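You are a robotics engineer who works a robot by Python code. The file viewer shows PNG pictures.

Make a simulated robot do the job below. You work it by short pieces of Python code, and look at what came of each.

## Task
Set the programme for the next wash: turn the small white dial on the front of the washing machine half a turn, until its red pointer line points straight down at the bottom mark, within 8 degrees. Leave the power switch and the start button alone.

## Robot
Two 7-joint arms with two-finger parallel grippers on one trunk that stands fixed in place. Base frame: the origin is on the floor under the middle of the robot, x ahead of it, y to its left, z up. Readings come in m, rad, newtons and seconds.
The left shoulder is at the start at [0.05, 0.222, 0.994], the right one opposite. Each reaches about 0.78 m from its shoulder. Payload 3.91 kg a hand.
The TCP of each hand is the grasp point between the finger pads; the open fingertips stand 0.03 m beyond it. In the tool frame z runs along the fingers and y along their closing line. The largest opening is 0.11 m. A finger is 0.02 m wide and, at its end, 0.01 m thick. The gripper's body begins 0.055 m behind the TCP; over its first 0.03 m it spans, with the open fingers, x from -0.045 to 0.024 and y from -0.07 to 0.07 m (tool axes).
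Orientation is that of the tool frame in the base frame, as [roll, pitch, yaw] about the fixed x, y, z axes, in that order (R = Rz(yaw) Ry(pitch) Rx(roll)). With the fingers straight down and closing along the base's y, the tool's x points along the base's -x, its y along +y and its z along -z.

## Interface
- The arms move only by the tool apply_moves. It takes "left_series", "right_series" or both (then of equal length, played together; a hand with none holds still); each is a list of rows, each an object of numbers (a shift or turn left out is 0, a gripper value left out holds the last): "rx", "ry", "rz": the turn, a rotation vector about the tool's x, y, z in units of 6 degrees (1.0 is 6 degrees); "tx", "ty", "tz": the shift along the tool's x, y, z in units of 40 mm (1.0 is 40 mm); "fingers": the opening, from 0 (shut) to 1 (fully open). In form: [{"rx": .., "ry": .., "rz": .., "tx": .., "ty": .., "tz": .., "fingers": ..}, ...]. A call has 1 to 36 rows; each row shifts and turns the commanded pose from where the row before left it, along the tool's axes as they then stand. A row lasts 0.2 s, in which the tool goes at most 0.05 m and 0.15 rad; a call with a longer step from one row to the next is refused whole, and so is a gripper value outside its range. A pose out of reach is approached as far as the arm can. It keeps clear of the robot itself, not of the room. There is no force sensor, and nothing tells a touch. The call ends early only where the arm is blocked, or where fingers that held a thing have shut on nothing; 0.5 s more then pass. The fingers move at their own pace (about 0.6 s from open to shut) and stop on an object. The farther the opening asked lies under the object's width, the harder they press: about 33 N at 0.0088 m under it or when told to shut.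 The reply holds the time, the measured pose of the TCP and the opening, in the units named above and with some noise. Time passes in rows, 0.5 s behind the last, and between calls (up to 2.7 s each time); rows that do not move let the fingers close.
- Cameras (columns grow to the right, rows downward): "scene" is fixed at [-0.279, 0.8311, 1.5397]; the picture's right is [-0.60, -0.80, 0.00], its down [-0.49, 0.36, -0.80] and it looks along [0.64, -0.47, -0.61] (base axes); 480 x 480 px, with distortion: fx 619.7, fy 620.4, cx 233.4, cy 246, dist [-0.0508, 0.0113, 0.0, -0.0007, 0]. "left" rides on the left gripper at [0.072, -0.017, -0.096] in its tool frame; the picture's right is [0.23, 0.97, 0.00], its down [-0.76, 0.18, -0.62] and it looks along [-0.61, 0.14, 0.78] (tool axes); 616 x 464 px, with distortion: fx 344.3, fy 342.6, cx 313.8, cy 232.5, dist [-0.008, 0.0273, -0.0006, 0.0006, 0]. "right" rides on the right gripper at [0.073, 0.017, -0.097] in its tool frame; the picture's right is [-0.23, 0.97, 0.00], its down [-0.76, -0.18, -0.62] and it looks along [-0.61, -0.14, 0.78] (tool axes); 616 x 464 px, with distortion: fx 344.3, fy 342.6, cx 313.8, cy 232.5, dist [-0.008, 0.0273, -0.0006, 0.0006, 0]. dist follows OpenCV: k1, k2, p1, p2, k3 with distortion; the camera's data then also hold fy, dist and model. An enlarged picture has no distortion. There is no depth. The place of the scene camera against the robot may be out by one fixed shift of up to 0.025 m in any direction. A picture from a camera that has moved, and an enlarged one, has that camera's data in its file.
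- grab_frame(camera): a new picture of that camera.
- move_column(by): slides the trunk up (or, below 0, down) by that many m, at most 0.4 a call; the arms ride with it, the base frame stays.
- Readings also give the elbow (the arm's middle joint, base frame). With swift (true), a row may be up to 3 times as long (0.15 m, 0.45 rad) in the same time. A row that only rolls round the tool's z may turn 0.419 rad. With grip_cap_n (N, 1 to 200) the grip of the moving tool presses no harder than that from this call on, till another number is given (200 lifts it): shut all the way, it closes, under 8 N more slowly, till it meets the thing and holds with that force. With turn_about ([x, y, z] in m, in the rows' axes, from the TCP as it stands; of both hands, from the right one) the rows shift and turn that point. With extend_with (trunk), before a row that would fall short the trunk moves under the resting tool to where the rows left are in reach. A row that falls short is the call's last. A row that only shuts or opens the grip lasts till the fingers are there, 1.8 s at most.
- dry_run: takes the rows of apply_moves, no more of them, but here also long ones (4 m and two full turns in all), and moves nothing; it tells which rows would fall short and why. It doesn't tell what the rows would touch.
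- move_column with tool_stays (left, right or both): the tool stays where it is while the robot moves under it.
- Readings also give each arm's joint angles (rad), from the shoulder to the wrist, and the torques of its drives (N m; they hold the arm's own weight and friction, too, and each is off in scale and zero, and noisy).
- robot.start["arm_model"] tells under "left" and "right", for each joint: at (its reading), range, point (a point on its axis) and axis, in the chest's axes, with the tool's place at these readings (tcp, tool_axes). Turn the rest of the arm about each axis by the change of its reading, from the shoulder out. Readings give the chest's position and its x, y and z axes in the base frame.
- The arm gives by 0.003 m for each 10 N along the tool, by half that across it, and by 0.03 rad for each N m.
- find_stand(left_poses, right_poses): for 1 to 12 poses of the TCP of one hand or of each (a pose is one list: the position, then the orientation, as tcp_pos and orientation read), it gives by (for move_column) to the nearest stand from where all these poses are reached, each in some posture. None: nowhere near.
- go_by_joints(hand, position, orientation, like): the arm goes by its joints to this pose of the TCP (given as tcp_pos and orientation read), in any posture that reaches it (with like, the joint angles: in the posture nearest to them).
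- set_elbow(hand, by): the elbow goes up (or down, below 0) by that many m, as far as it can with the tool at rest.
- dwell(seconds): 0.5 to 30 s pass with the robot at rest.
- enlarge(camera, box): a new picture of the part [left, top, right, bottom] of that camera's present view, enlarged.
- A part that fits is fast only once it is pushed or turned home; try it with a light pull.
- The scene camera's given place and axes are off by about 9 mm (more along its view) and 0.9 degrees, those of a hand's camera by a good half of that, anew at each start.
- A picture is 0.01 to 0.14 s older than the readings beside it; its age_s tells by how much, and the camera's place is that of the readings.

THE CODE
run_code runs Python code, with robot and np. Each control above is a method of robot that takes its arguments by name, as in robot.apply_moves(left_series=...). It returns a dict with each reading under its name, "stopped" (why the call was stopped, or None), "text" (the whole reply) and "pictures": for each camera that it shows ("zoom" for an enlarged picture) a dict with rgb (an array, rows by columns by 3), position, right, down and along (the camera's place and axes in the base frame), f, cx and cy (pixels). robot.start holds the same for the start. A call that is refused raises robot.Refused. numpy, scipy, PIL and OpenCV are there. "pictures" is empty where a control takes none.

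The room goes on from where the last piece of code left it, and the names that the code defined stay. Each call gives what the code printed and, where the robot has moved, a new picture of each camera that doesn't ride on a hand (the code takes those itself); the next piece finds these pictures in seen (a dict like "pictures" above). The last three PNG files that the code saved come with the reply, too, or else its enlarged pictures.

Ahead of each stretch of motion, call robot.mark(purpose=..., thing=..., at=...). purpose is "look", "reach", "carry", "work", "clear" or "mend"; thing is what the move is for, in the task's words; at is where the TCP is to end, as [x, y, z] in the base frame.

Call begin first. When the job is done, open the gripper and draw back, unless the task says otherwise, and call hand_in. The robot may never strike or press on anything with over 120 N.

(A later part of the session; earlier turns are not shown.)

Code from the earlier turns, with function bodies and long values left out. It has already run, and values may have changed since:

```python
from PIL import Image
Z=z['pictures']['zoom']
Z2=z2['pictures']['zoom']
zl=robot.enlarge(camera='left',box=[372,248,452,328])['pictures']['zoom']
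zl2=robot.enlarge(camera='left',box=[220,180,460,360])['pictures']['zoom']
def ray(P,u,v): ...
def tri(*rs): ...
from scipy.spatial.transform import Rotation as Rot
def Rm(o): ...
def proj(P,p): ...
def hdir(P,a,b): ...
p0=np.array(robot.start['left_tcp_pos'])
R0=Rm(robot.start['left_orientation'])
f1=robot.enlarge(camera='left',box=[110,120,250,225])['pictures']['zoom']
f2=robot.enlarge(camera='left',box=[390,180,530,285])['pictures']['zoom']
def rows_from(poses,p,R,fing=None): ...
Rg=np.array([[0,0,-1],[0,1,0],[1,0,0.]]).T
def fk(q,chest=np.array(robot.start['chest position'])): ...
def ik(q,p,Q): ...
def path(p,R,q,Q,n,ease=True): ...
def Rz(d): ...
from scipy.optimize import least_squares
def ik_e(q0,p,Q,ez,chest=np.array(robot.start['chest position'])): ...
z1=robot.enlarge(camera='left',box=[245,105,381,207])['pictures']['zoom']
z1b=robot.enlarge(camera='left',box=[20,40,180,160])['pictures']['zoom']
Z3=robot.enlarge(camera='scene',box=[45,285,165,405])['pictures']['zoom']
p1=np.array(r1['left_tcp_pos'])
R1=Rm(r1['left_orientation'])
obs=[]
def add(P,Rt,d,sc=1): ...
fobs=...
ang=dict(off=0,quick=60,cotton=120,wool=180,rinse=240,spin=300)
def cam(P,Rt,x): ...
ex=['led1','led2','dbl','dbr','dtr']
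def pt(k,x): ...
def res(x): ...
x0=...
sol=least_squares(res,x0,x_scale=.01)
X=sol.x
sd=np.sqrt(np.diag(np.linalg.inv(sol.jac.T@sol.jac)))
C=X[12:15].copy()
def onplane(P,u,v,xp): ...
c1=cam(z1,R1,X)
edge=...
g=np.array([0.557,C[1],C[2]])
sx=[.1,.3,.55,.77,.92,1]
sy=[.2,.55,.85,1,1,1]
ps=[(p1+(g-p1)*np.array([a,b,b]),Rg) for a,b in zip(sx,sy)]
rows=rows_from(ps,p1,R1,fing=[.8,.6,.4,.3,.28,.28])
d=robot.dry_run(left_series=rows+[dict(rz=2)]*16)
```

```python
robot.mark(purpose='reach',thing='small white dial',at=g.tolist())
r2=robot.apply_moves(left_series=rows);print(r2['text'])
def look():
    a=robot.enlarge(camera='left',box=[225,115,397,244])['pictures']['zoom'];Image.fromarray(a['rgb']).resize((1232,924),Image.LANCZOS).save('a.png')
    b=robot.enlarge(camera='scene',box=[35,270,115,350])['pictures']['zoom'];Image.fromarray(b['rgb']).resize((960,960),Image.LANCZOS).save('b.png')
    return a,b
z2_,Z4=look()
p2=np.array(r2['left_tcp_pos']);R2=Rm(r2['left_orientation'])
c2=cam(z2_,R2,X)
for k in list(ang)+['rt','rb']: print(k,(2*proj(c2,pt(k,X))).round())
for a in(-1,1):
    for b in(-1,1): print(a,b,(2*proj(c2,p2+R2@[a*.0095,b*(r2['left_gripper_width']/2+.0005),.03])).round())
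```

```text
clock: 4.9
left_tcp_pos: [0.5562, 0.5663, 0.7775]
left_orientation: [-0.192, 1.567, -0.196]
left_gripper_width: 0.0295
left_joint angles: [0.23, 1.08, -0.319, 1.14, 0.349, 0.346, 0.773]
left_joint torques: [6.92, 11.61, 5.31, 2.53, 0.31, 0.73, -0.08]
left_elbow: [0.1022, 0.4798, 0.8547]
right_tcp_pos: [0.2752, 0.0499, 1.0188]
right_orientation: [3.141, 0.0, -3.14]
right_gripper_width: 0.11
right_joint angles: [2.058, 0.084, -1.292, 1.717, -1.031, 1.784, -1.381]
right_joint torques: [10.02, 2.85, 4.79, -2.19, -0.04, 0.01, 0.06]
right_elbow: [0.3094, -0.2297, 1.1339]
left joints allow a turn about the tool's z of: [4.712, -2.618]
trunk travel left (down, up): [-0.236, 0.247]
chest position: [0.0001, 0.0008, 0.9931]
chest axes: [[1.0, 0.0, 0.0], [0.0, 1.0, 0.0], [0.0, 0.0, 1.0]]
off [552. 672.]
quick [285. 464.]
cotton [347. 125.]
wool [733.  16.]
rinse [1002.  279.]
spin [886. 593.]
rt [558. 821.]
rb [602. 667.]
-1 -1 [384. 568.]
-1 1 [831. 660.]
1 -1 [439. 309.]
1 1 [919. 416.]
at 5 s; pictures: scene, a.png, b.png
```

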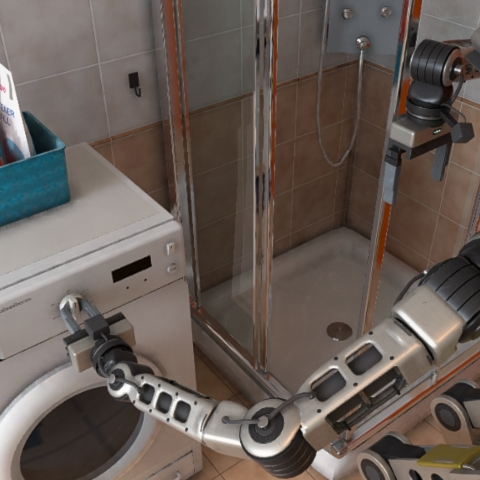

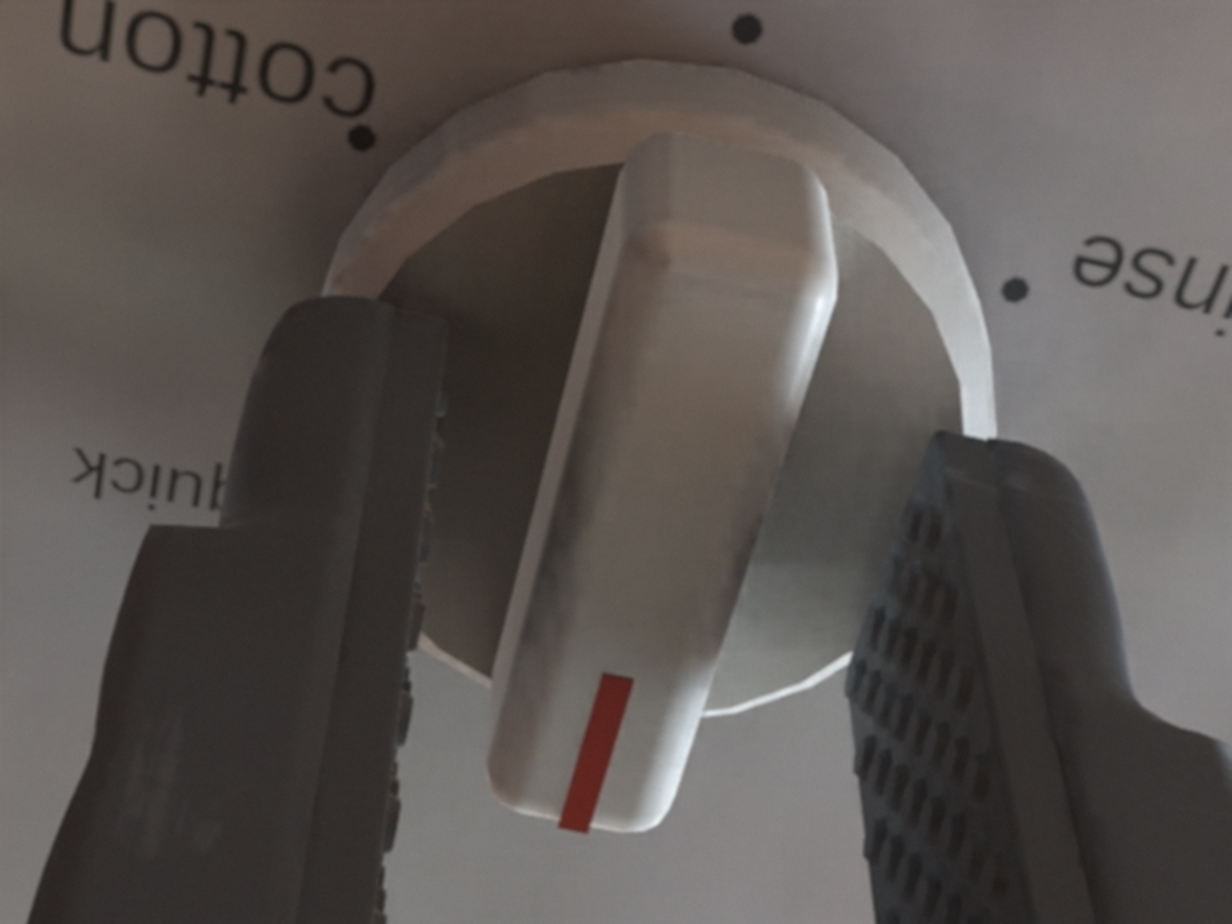

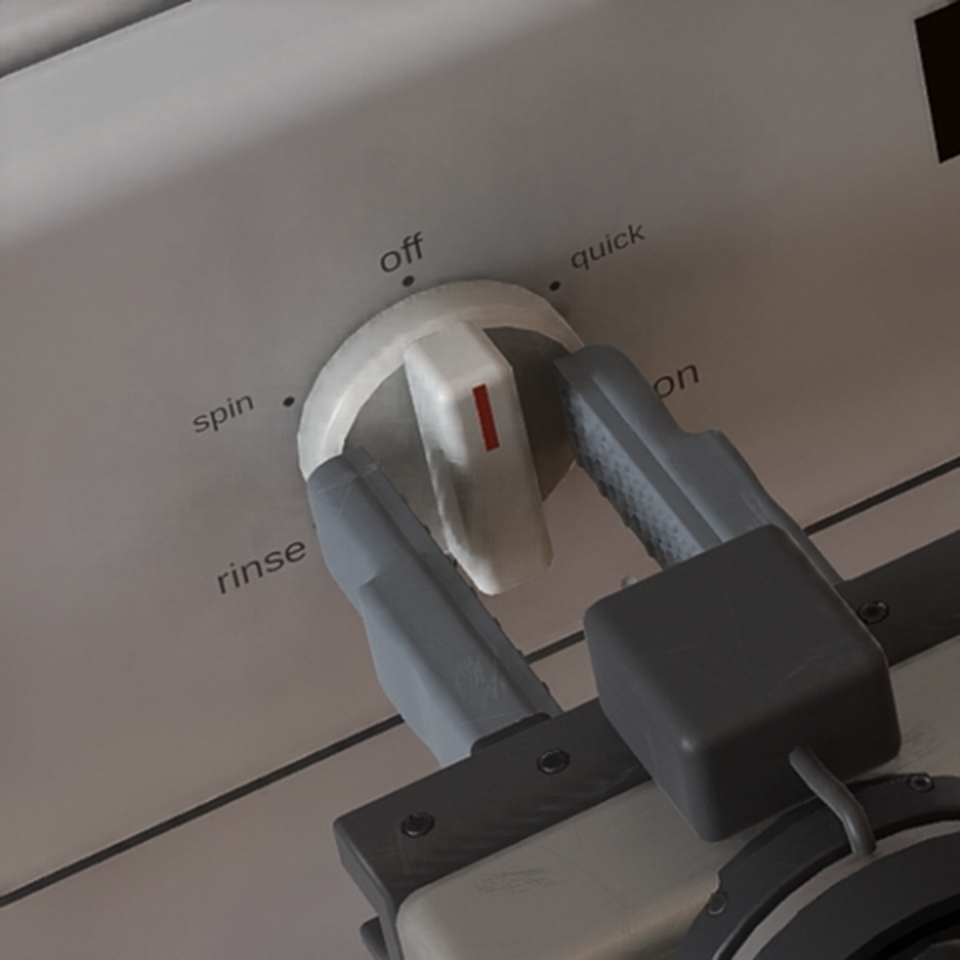

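```python
robot.mark(purpose='reach',thing='small white dial',at=g.tolist())
r3=robot.apply_moves(left_series=[dict(ty=-.0005/.04,tz=.0007/.04,tx=.0003/.04,fingers=0)],grip_cap_n=20)
def brief(r): print(r['stopped'],r['left_tcp_pos'],np.degrees(Rot.from_matrix(Rg.T@Rm(r['left_orientation'])).as_rotvec()).round(1),r['left_gripper_width'],r['left_joint angles'],r['left_joint torques'])
brief(r3)
if .008<r3['left_gripper_width']<.016:
    robot.mark(purpose='work',thing='small white dial',at=g.tolist())
    r4=robot.apply_moves(left_series=[dict(rz=v) for v in (.7,1.3,1.3,.7)]);brief(r4)
_=look()
```

```text
None [0.5584, 0.5654, 0.7775] [ 0.2 -0.2 -0. ] 0.0126 [0.234, 1.075, -0.321, 1.136, 0.347, 0.346, 0.771] [7.98, 11.0, 5.02, 2.0, 0.25, 0.79, -0.08]
None [0.5584, 0.5654, 0.7776] [ 0.2  0.1 24.3] 0.0126 [0.213, 1.044, -0.246, 1.141, 0.185, 0.33, 0.464] [7.44, 11.78, 5.44, 2.91, 0.17, 0.61, -0.1]
at 7 s; pictures: scene, a.png, b.png
```

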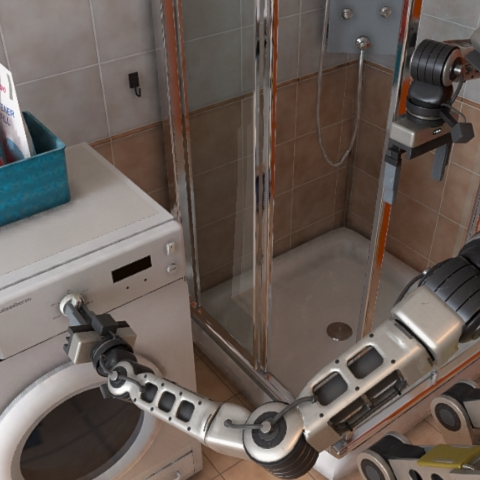

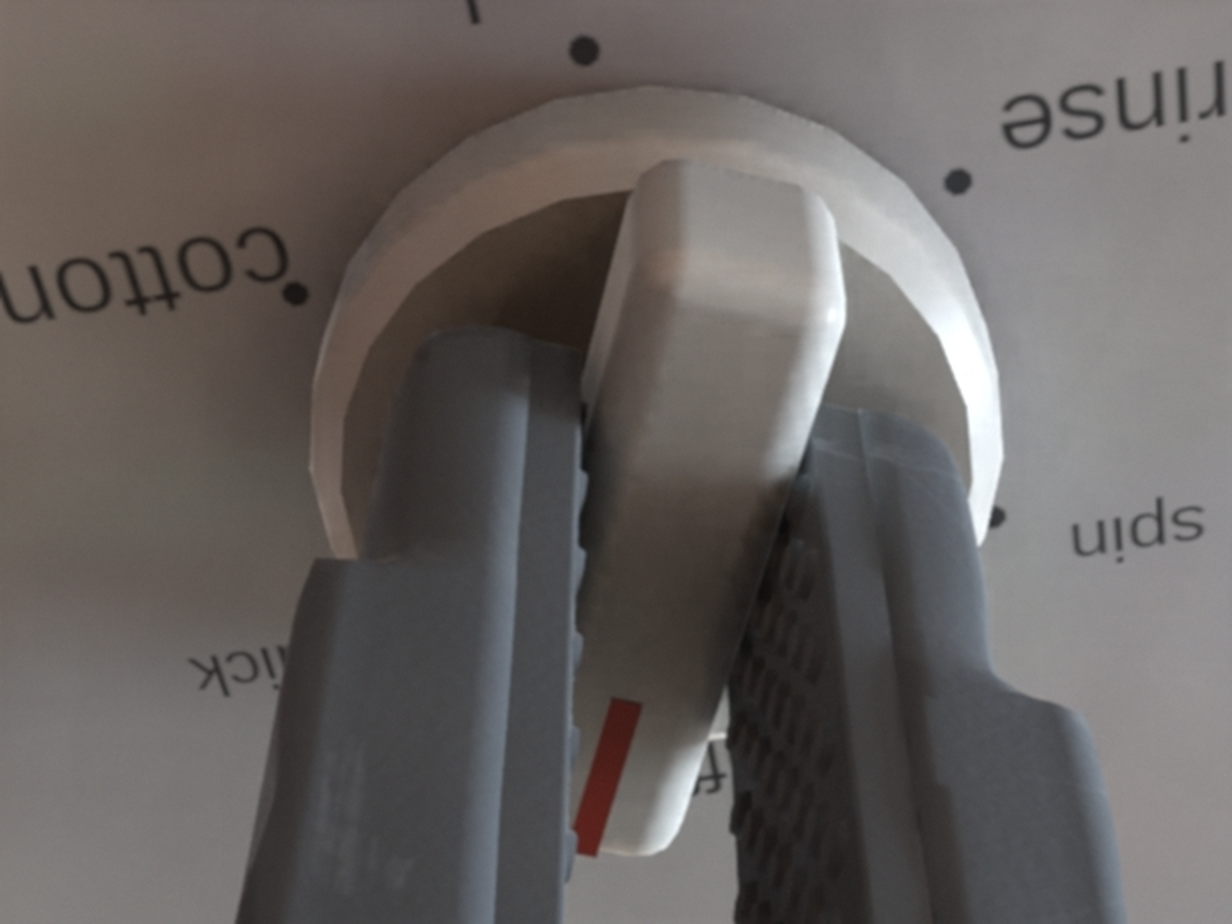

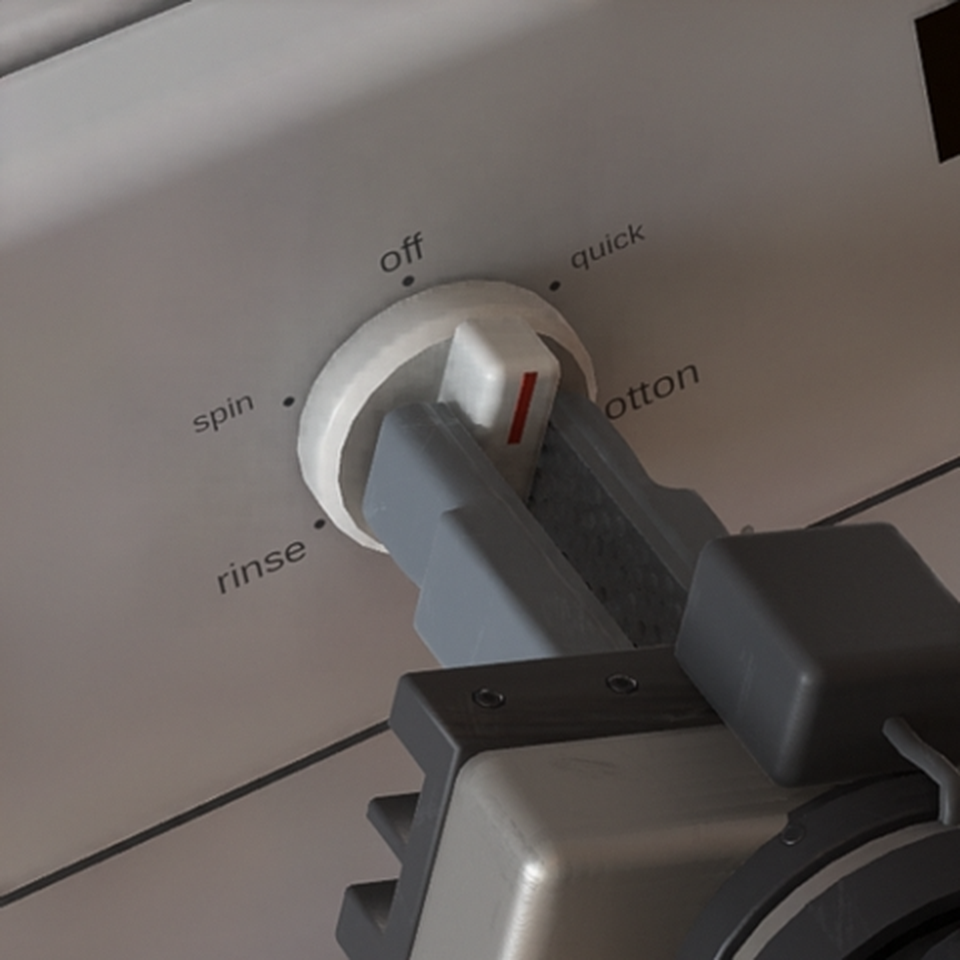

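```python
rows=[dict(rz=v) for v in [.7,1.3]+[2]*11+[1.3,.7]]
d=robot.dry_run(left_series=rows);print(d['text'],sum(r_['rz'] for r_ in rows)*6)
if 'every row is in reach' in d['text']:
    robot.mark(purpose='work',thing='small white dial',at=g.tolist())
    r5=robot.apply_moves(left_series=rows);brief(r5)
    z5,Z5=look()
def red_angle(P,Rt):
    im=P['rgb'].astype(float);m=(im[...,0]>1.7*im[...,1])&(im[...,0]>1.7*im[...,2])&(im[...,0]>40)
    vs,us=np.nonzero(m)
    if len(us)<10: return None
    c=cam(P,Rt,X);q_=np.array([onplane(c,u,v,C[0]-X[18]) for u,v in zip(us,vs)])[:,1:]-C[1:]
    mu=q_.mean(0);e=np.linalg.svd(q_-mu,full_matrices=False)[2][0];e*=np.sign(e@mu)
    return len(us),np.degrees(np.arctan2(-mu[0],mu[1]))%360,np.degrees(np.arctan2(-e[0],e[1]))%360
print('start',red_angle(Z4,None));print(red_angle(Z5,None),red_angle(z5,Rm(r5['left_orientation'])))
```

```text
every row is in reach 156.0
None [0.5583, 0.5653, 0.7779] [  0.1   0.1 180. ] 0.0126 [0.199, 0.782, 0.188, 1.143, -0.89, 0.424, -1.553] [8.08, 10.0, 3.81, 4.39, 0.35, 0.13, -0.13]
start (199, np.float64(359.7217941412634), np.float64(359.60418941218313))
(67, np.float64(177.53067559927644), np.float64(172.25340699575645)) (1111, np.float64(175.11815320361097), np.float64(179.6693157456595))
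at 11 s; pictures: scene, a.png, b.png
```

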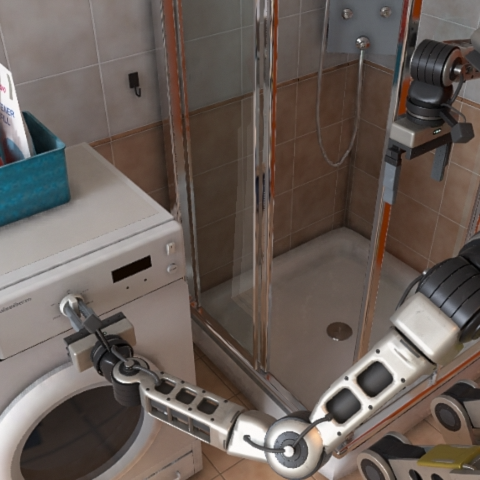

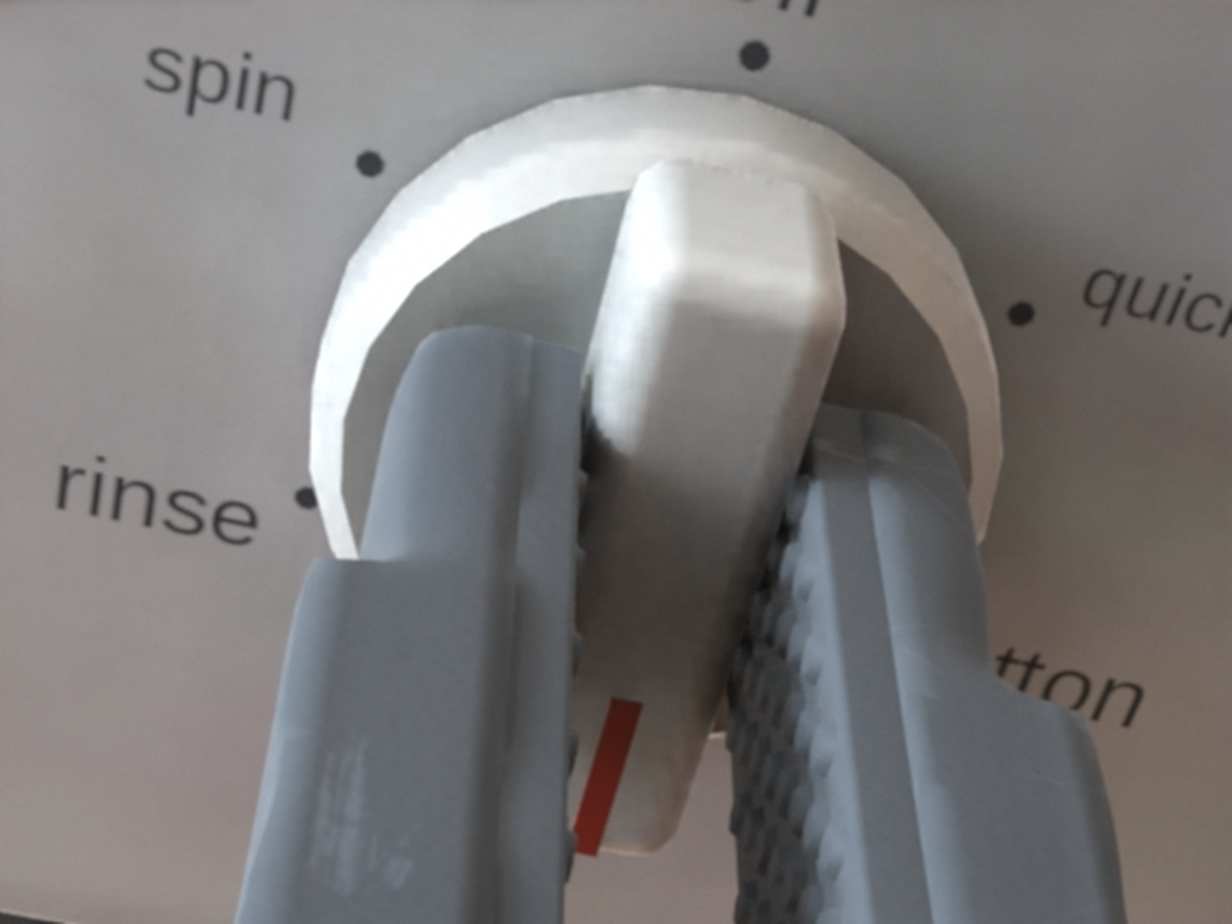

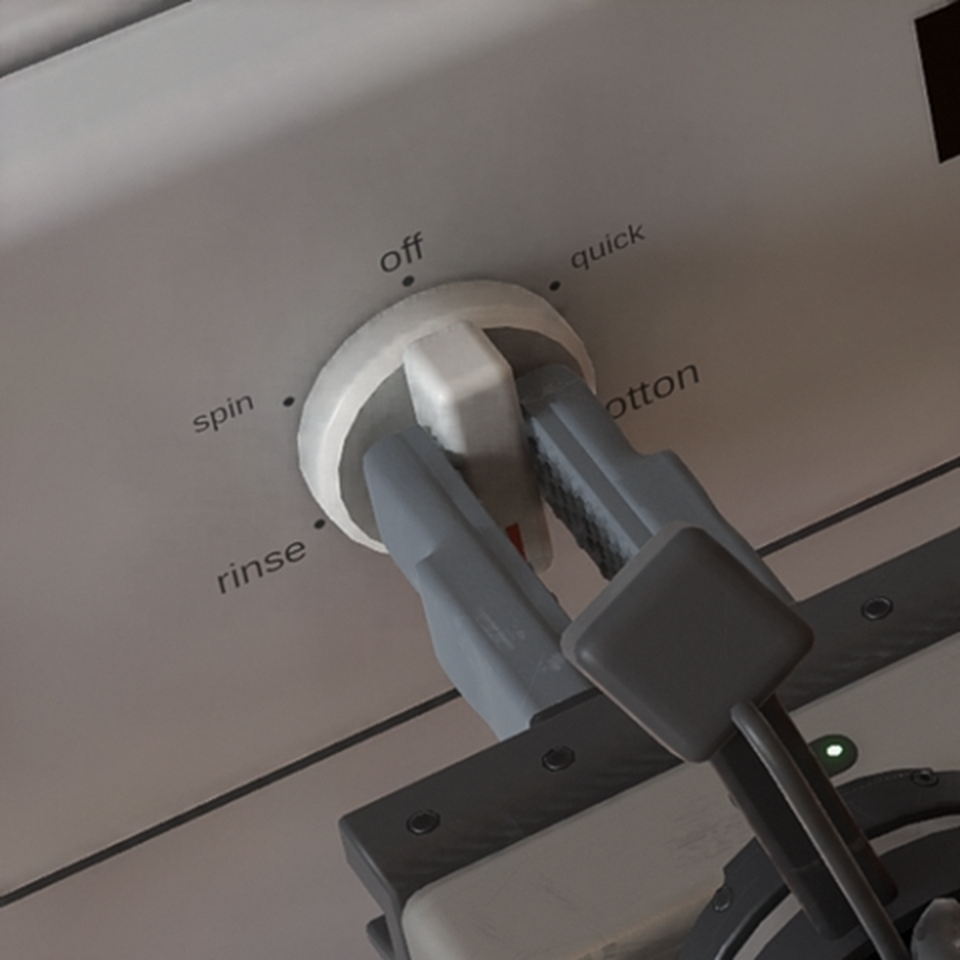

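```python
rows=[dict(fingers=.35)]+[dict(tz=-v,fingers=f_) for v,f_ in zip((.3,.6,.75,.75,.45,.15),(.5,.7,.9,1,1,1))]
d=robot.dry_run(left_series=rows);print(d['text'])
if 'every row is in reach' in d['text']:
    robot.mark(purpose='clear',thing='small white dial',at=(g-[.12,0,0]).tolist())
    r6=robot.apply_moves(left_series=rows);brief(r6)
    z6=robot.enlarge(camera='left',box=[250,80,386,182])['pictures']['zoom'];Image.fromarray(z6['rgb']).save('a.png')
    Z6=robot.enlarge(camera='scene',box=[30,265,110,345])['pictures']['zoom'];Image.fromarray(Z6['rgb']).save('b.png')
    Z7=robot.enlarge(camera='scene',box=[0,140,240,380])['pictures']['zoom'];Image.fromarray(np.hstack([Z2['rgb'],Z7['rgb']])).save('c.png')
    print(red_angle(Z6,None),red_angle(z6,Rm(r6['left_orientation'])))
```

```text
every row is in reach
None [0.4378, 0.565, 0.7792] [  -0.2   -0.1 -180. ] 0.1102 [-0.356, 0.737, 0.567, 1.536, -0.826, 0.435, -1.511] [3.26, 9.59, 4.4, 3.76, 0.44, 0.11, -0.12]
(198, np.float64(179.21940237010702), np.float64(179.3846445074431)) (865, np.float64(173.80410013326917), np.float64(179.8988983333811))
at 13 s; pictures: scene, a.png, b.png, c.png
```

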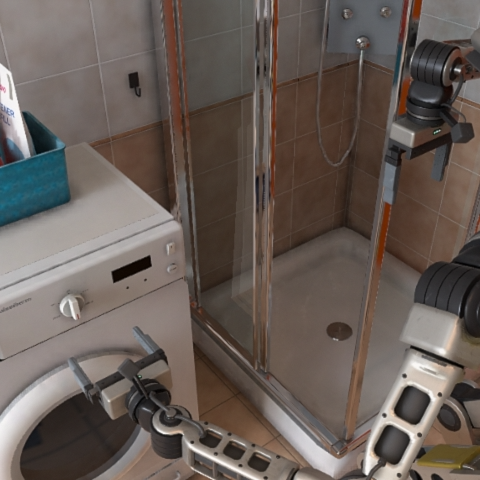

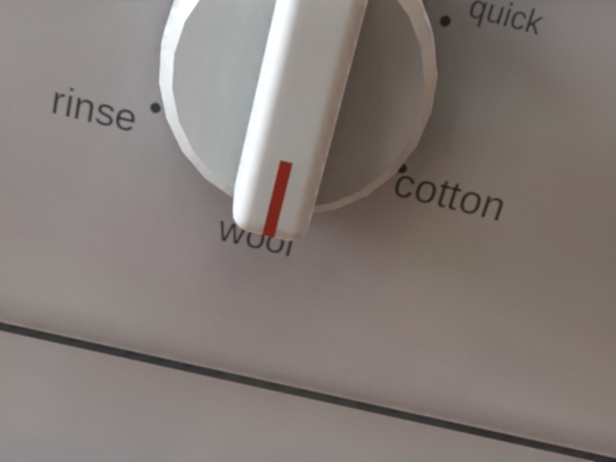

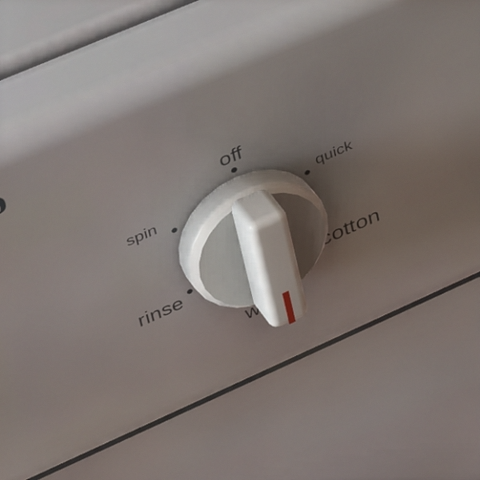

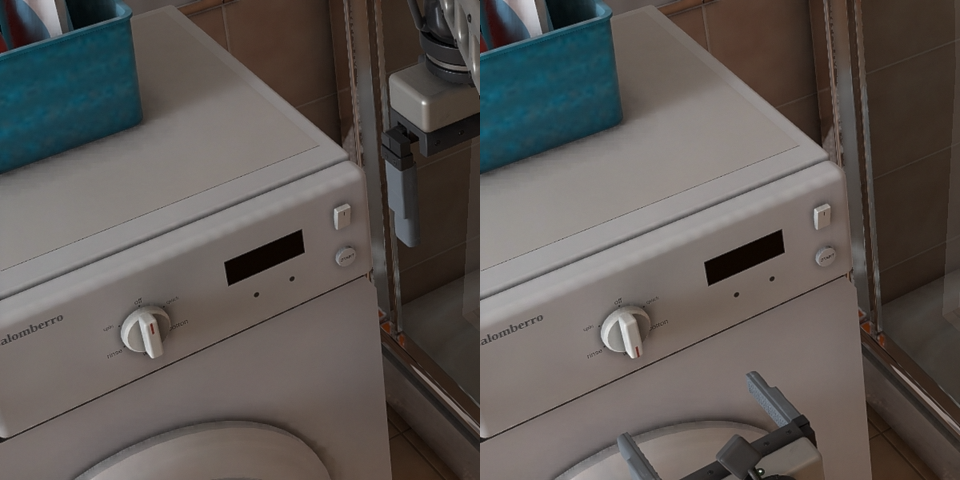

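Request:
hand_in()

```text
Handed in.
```

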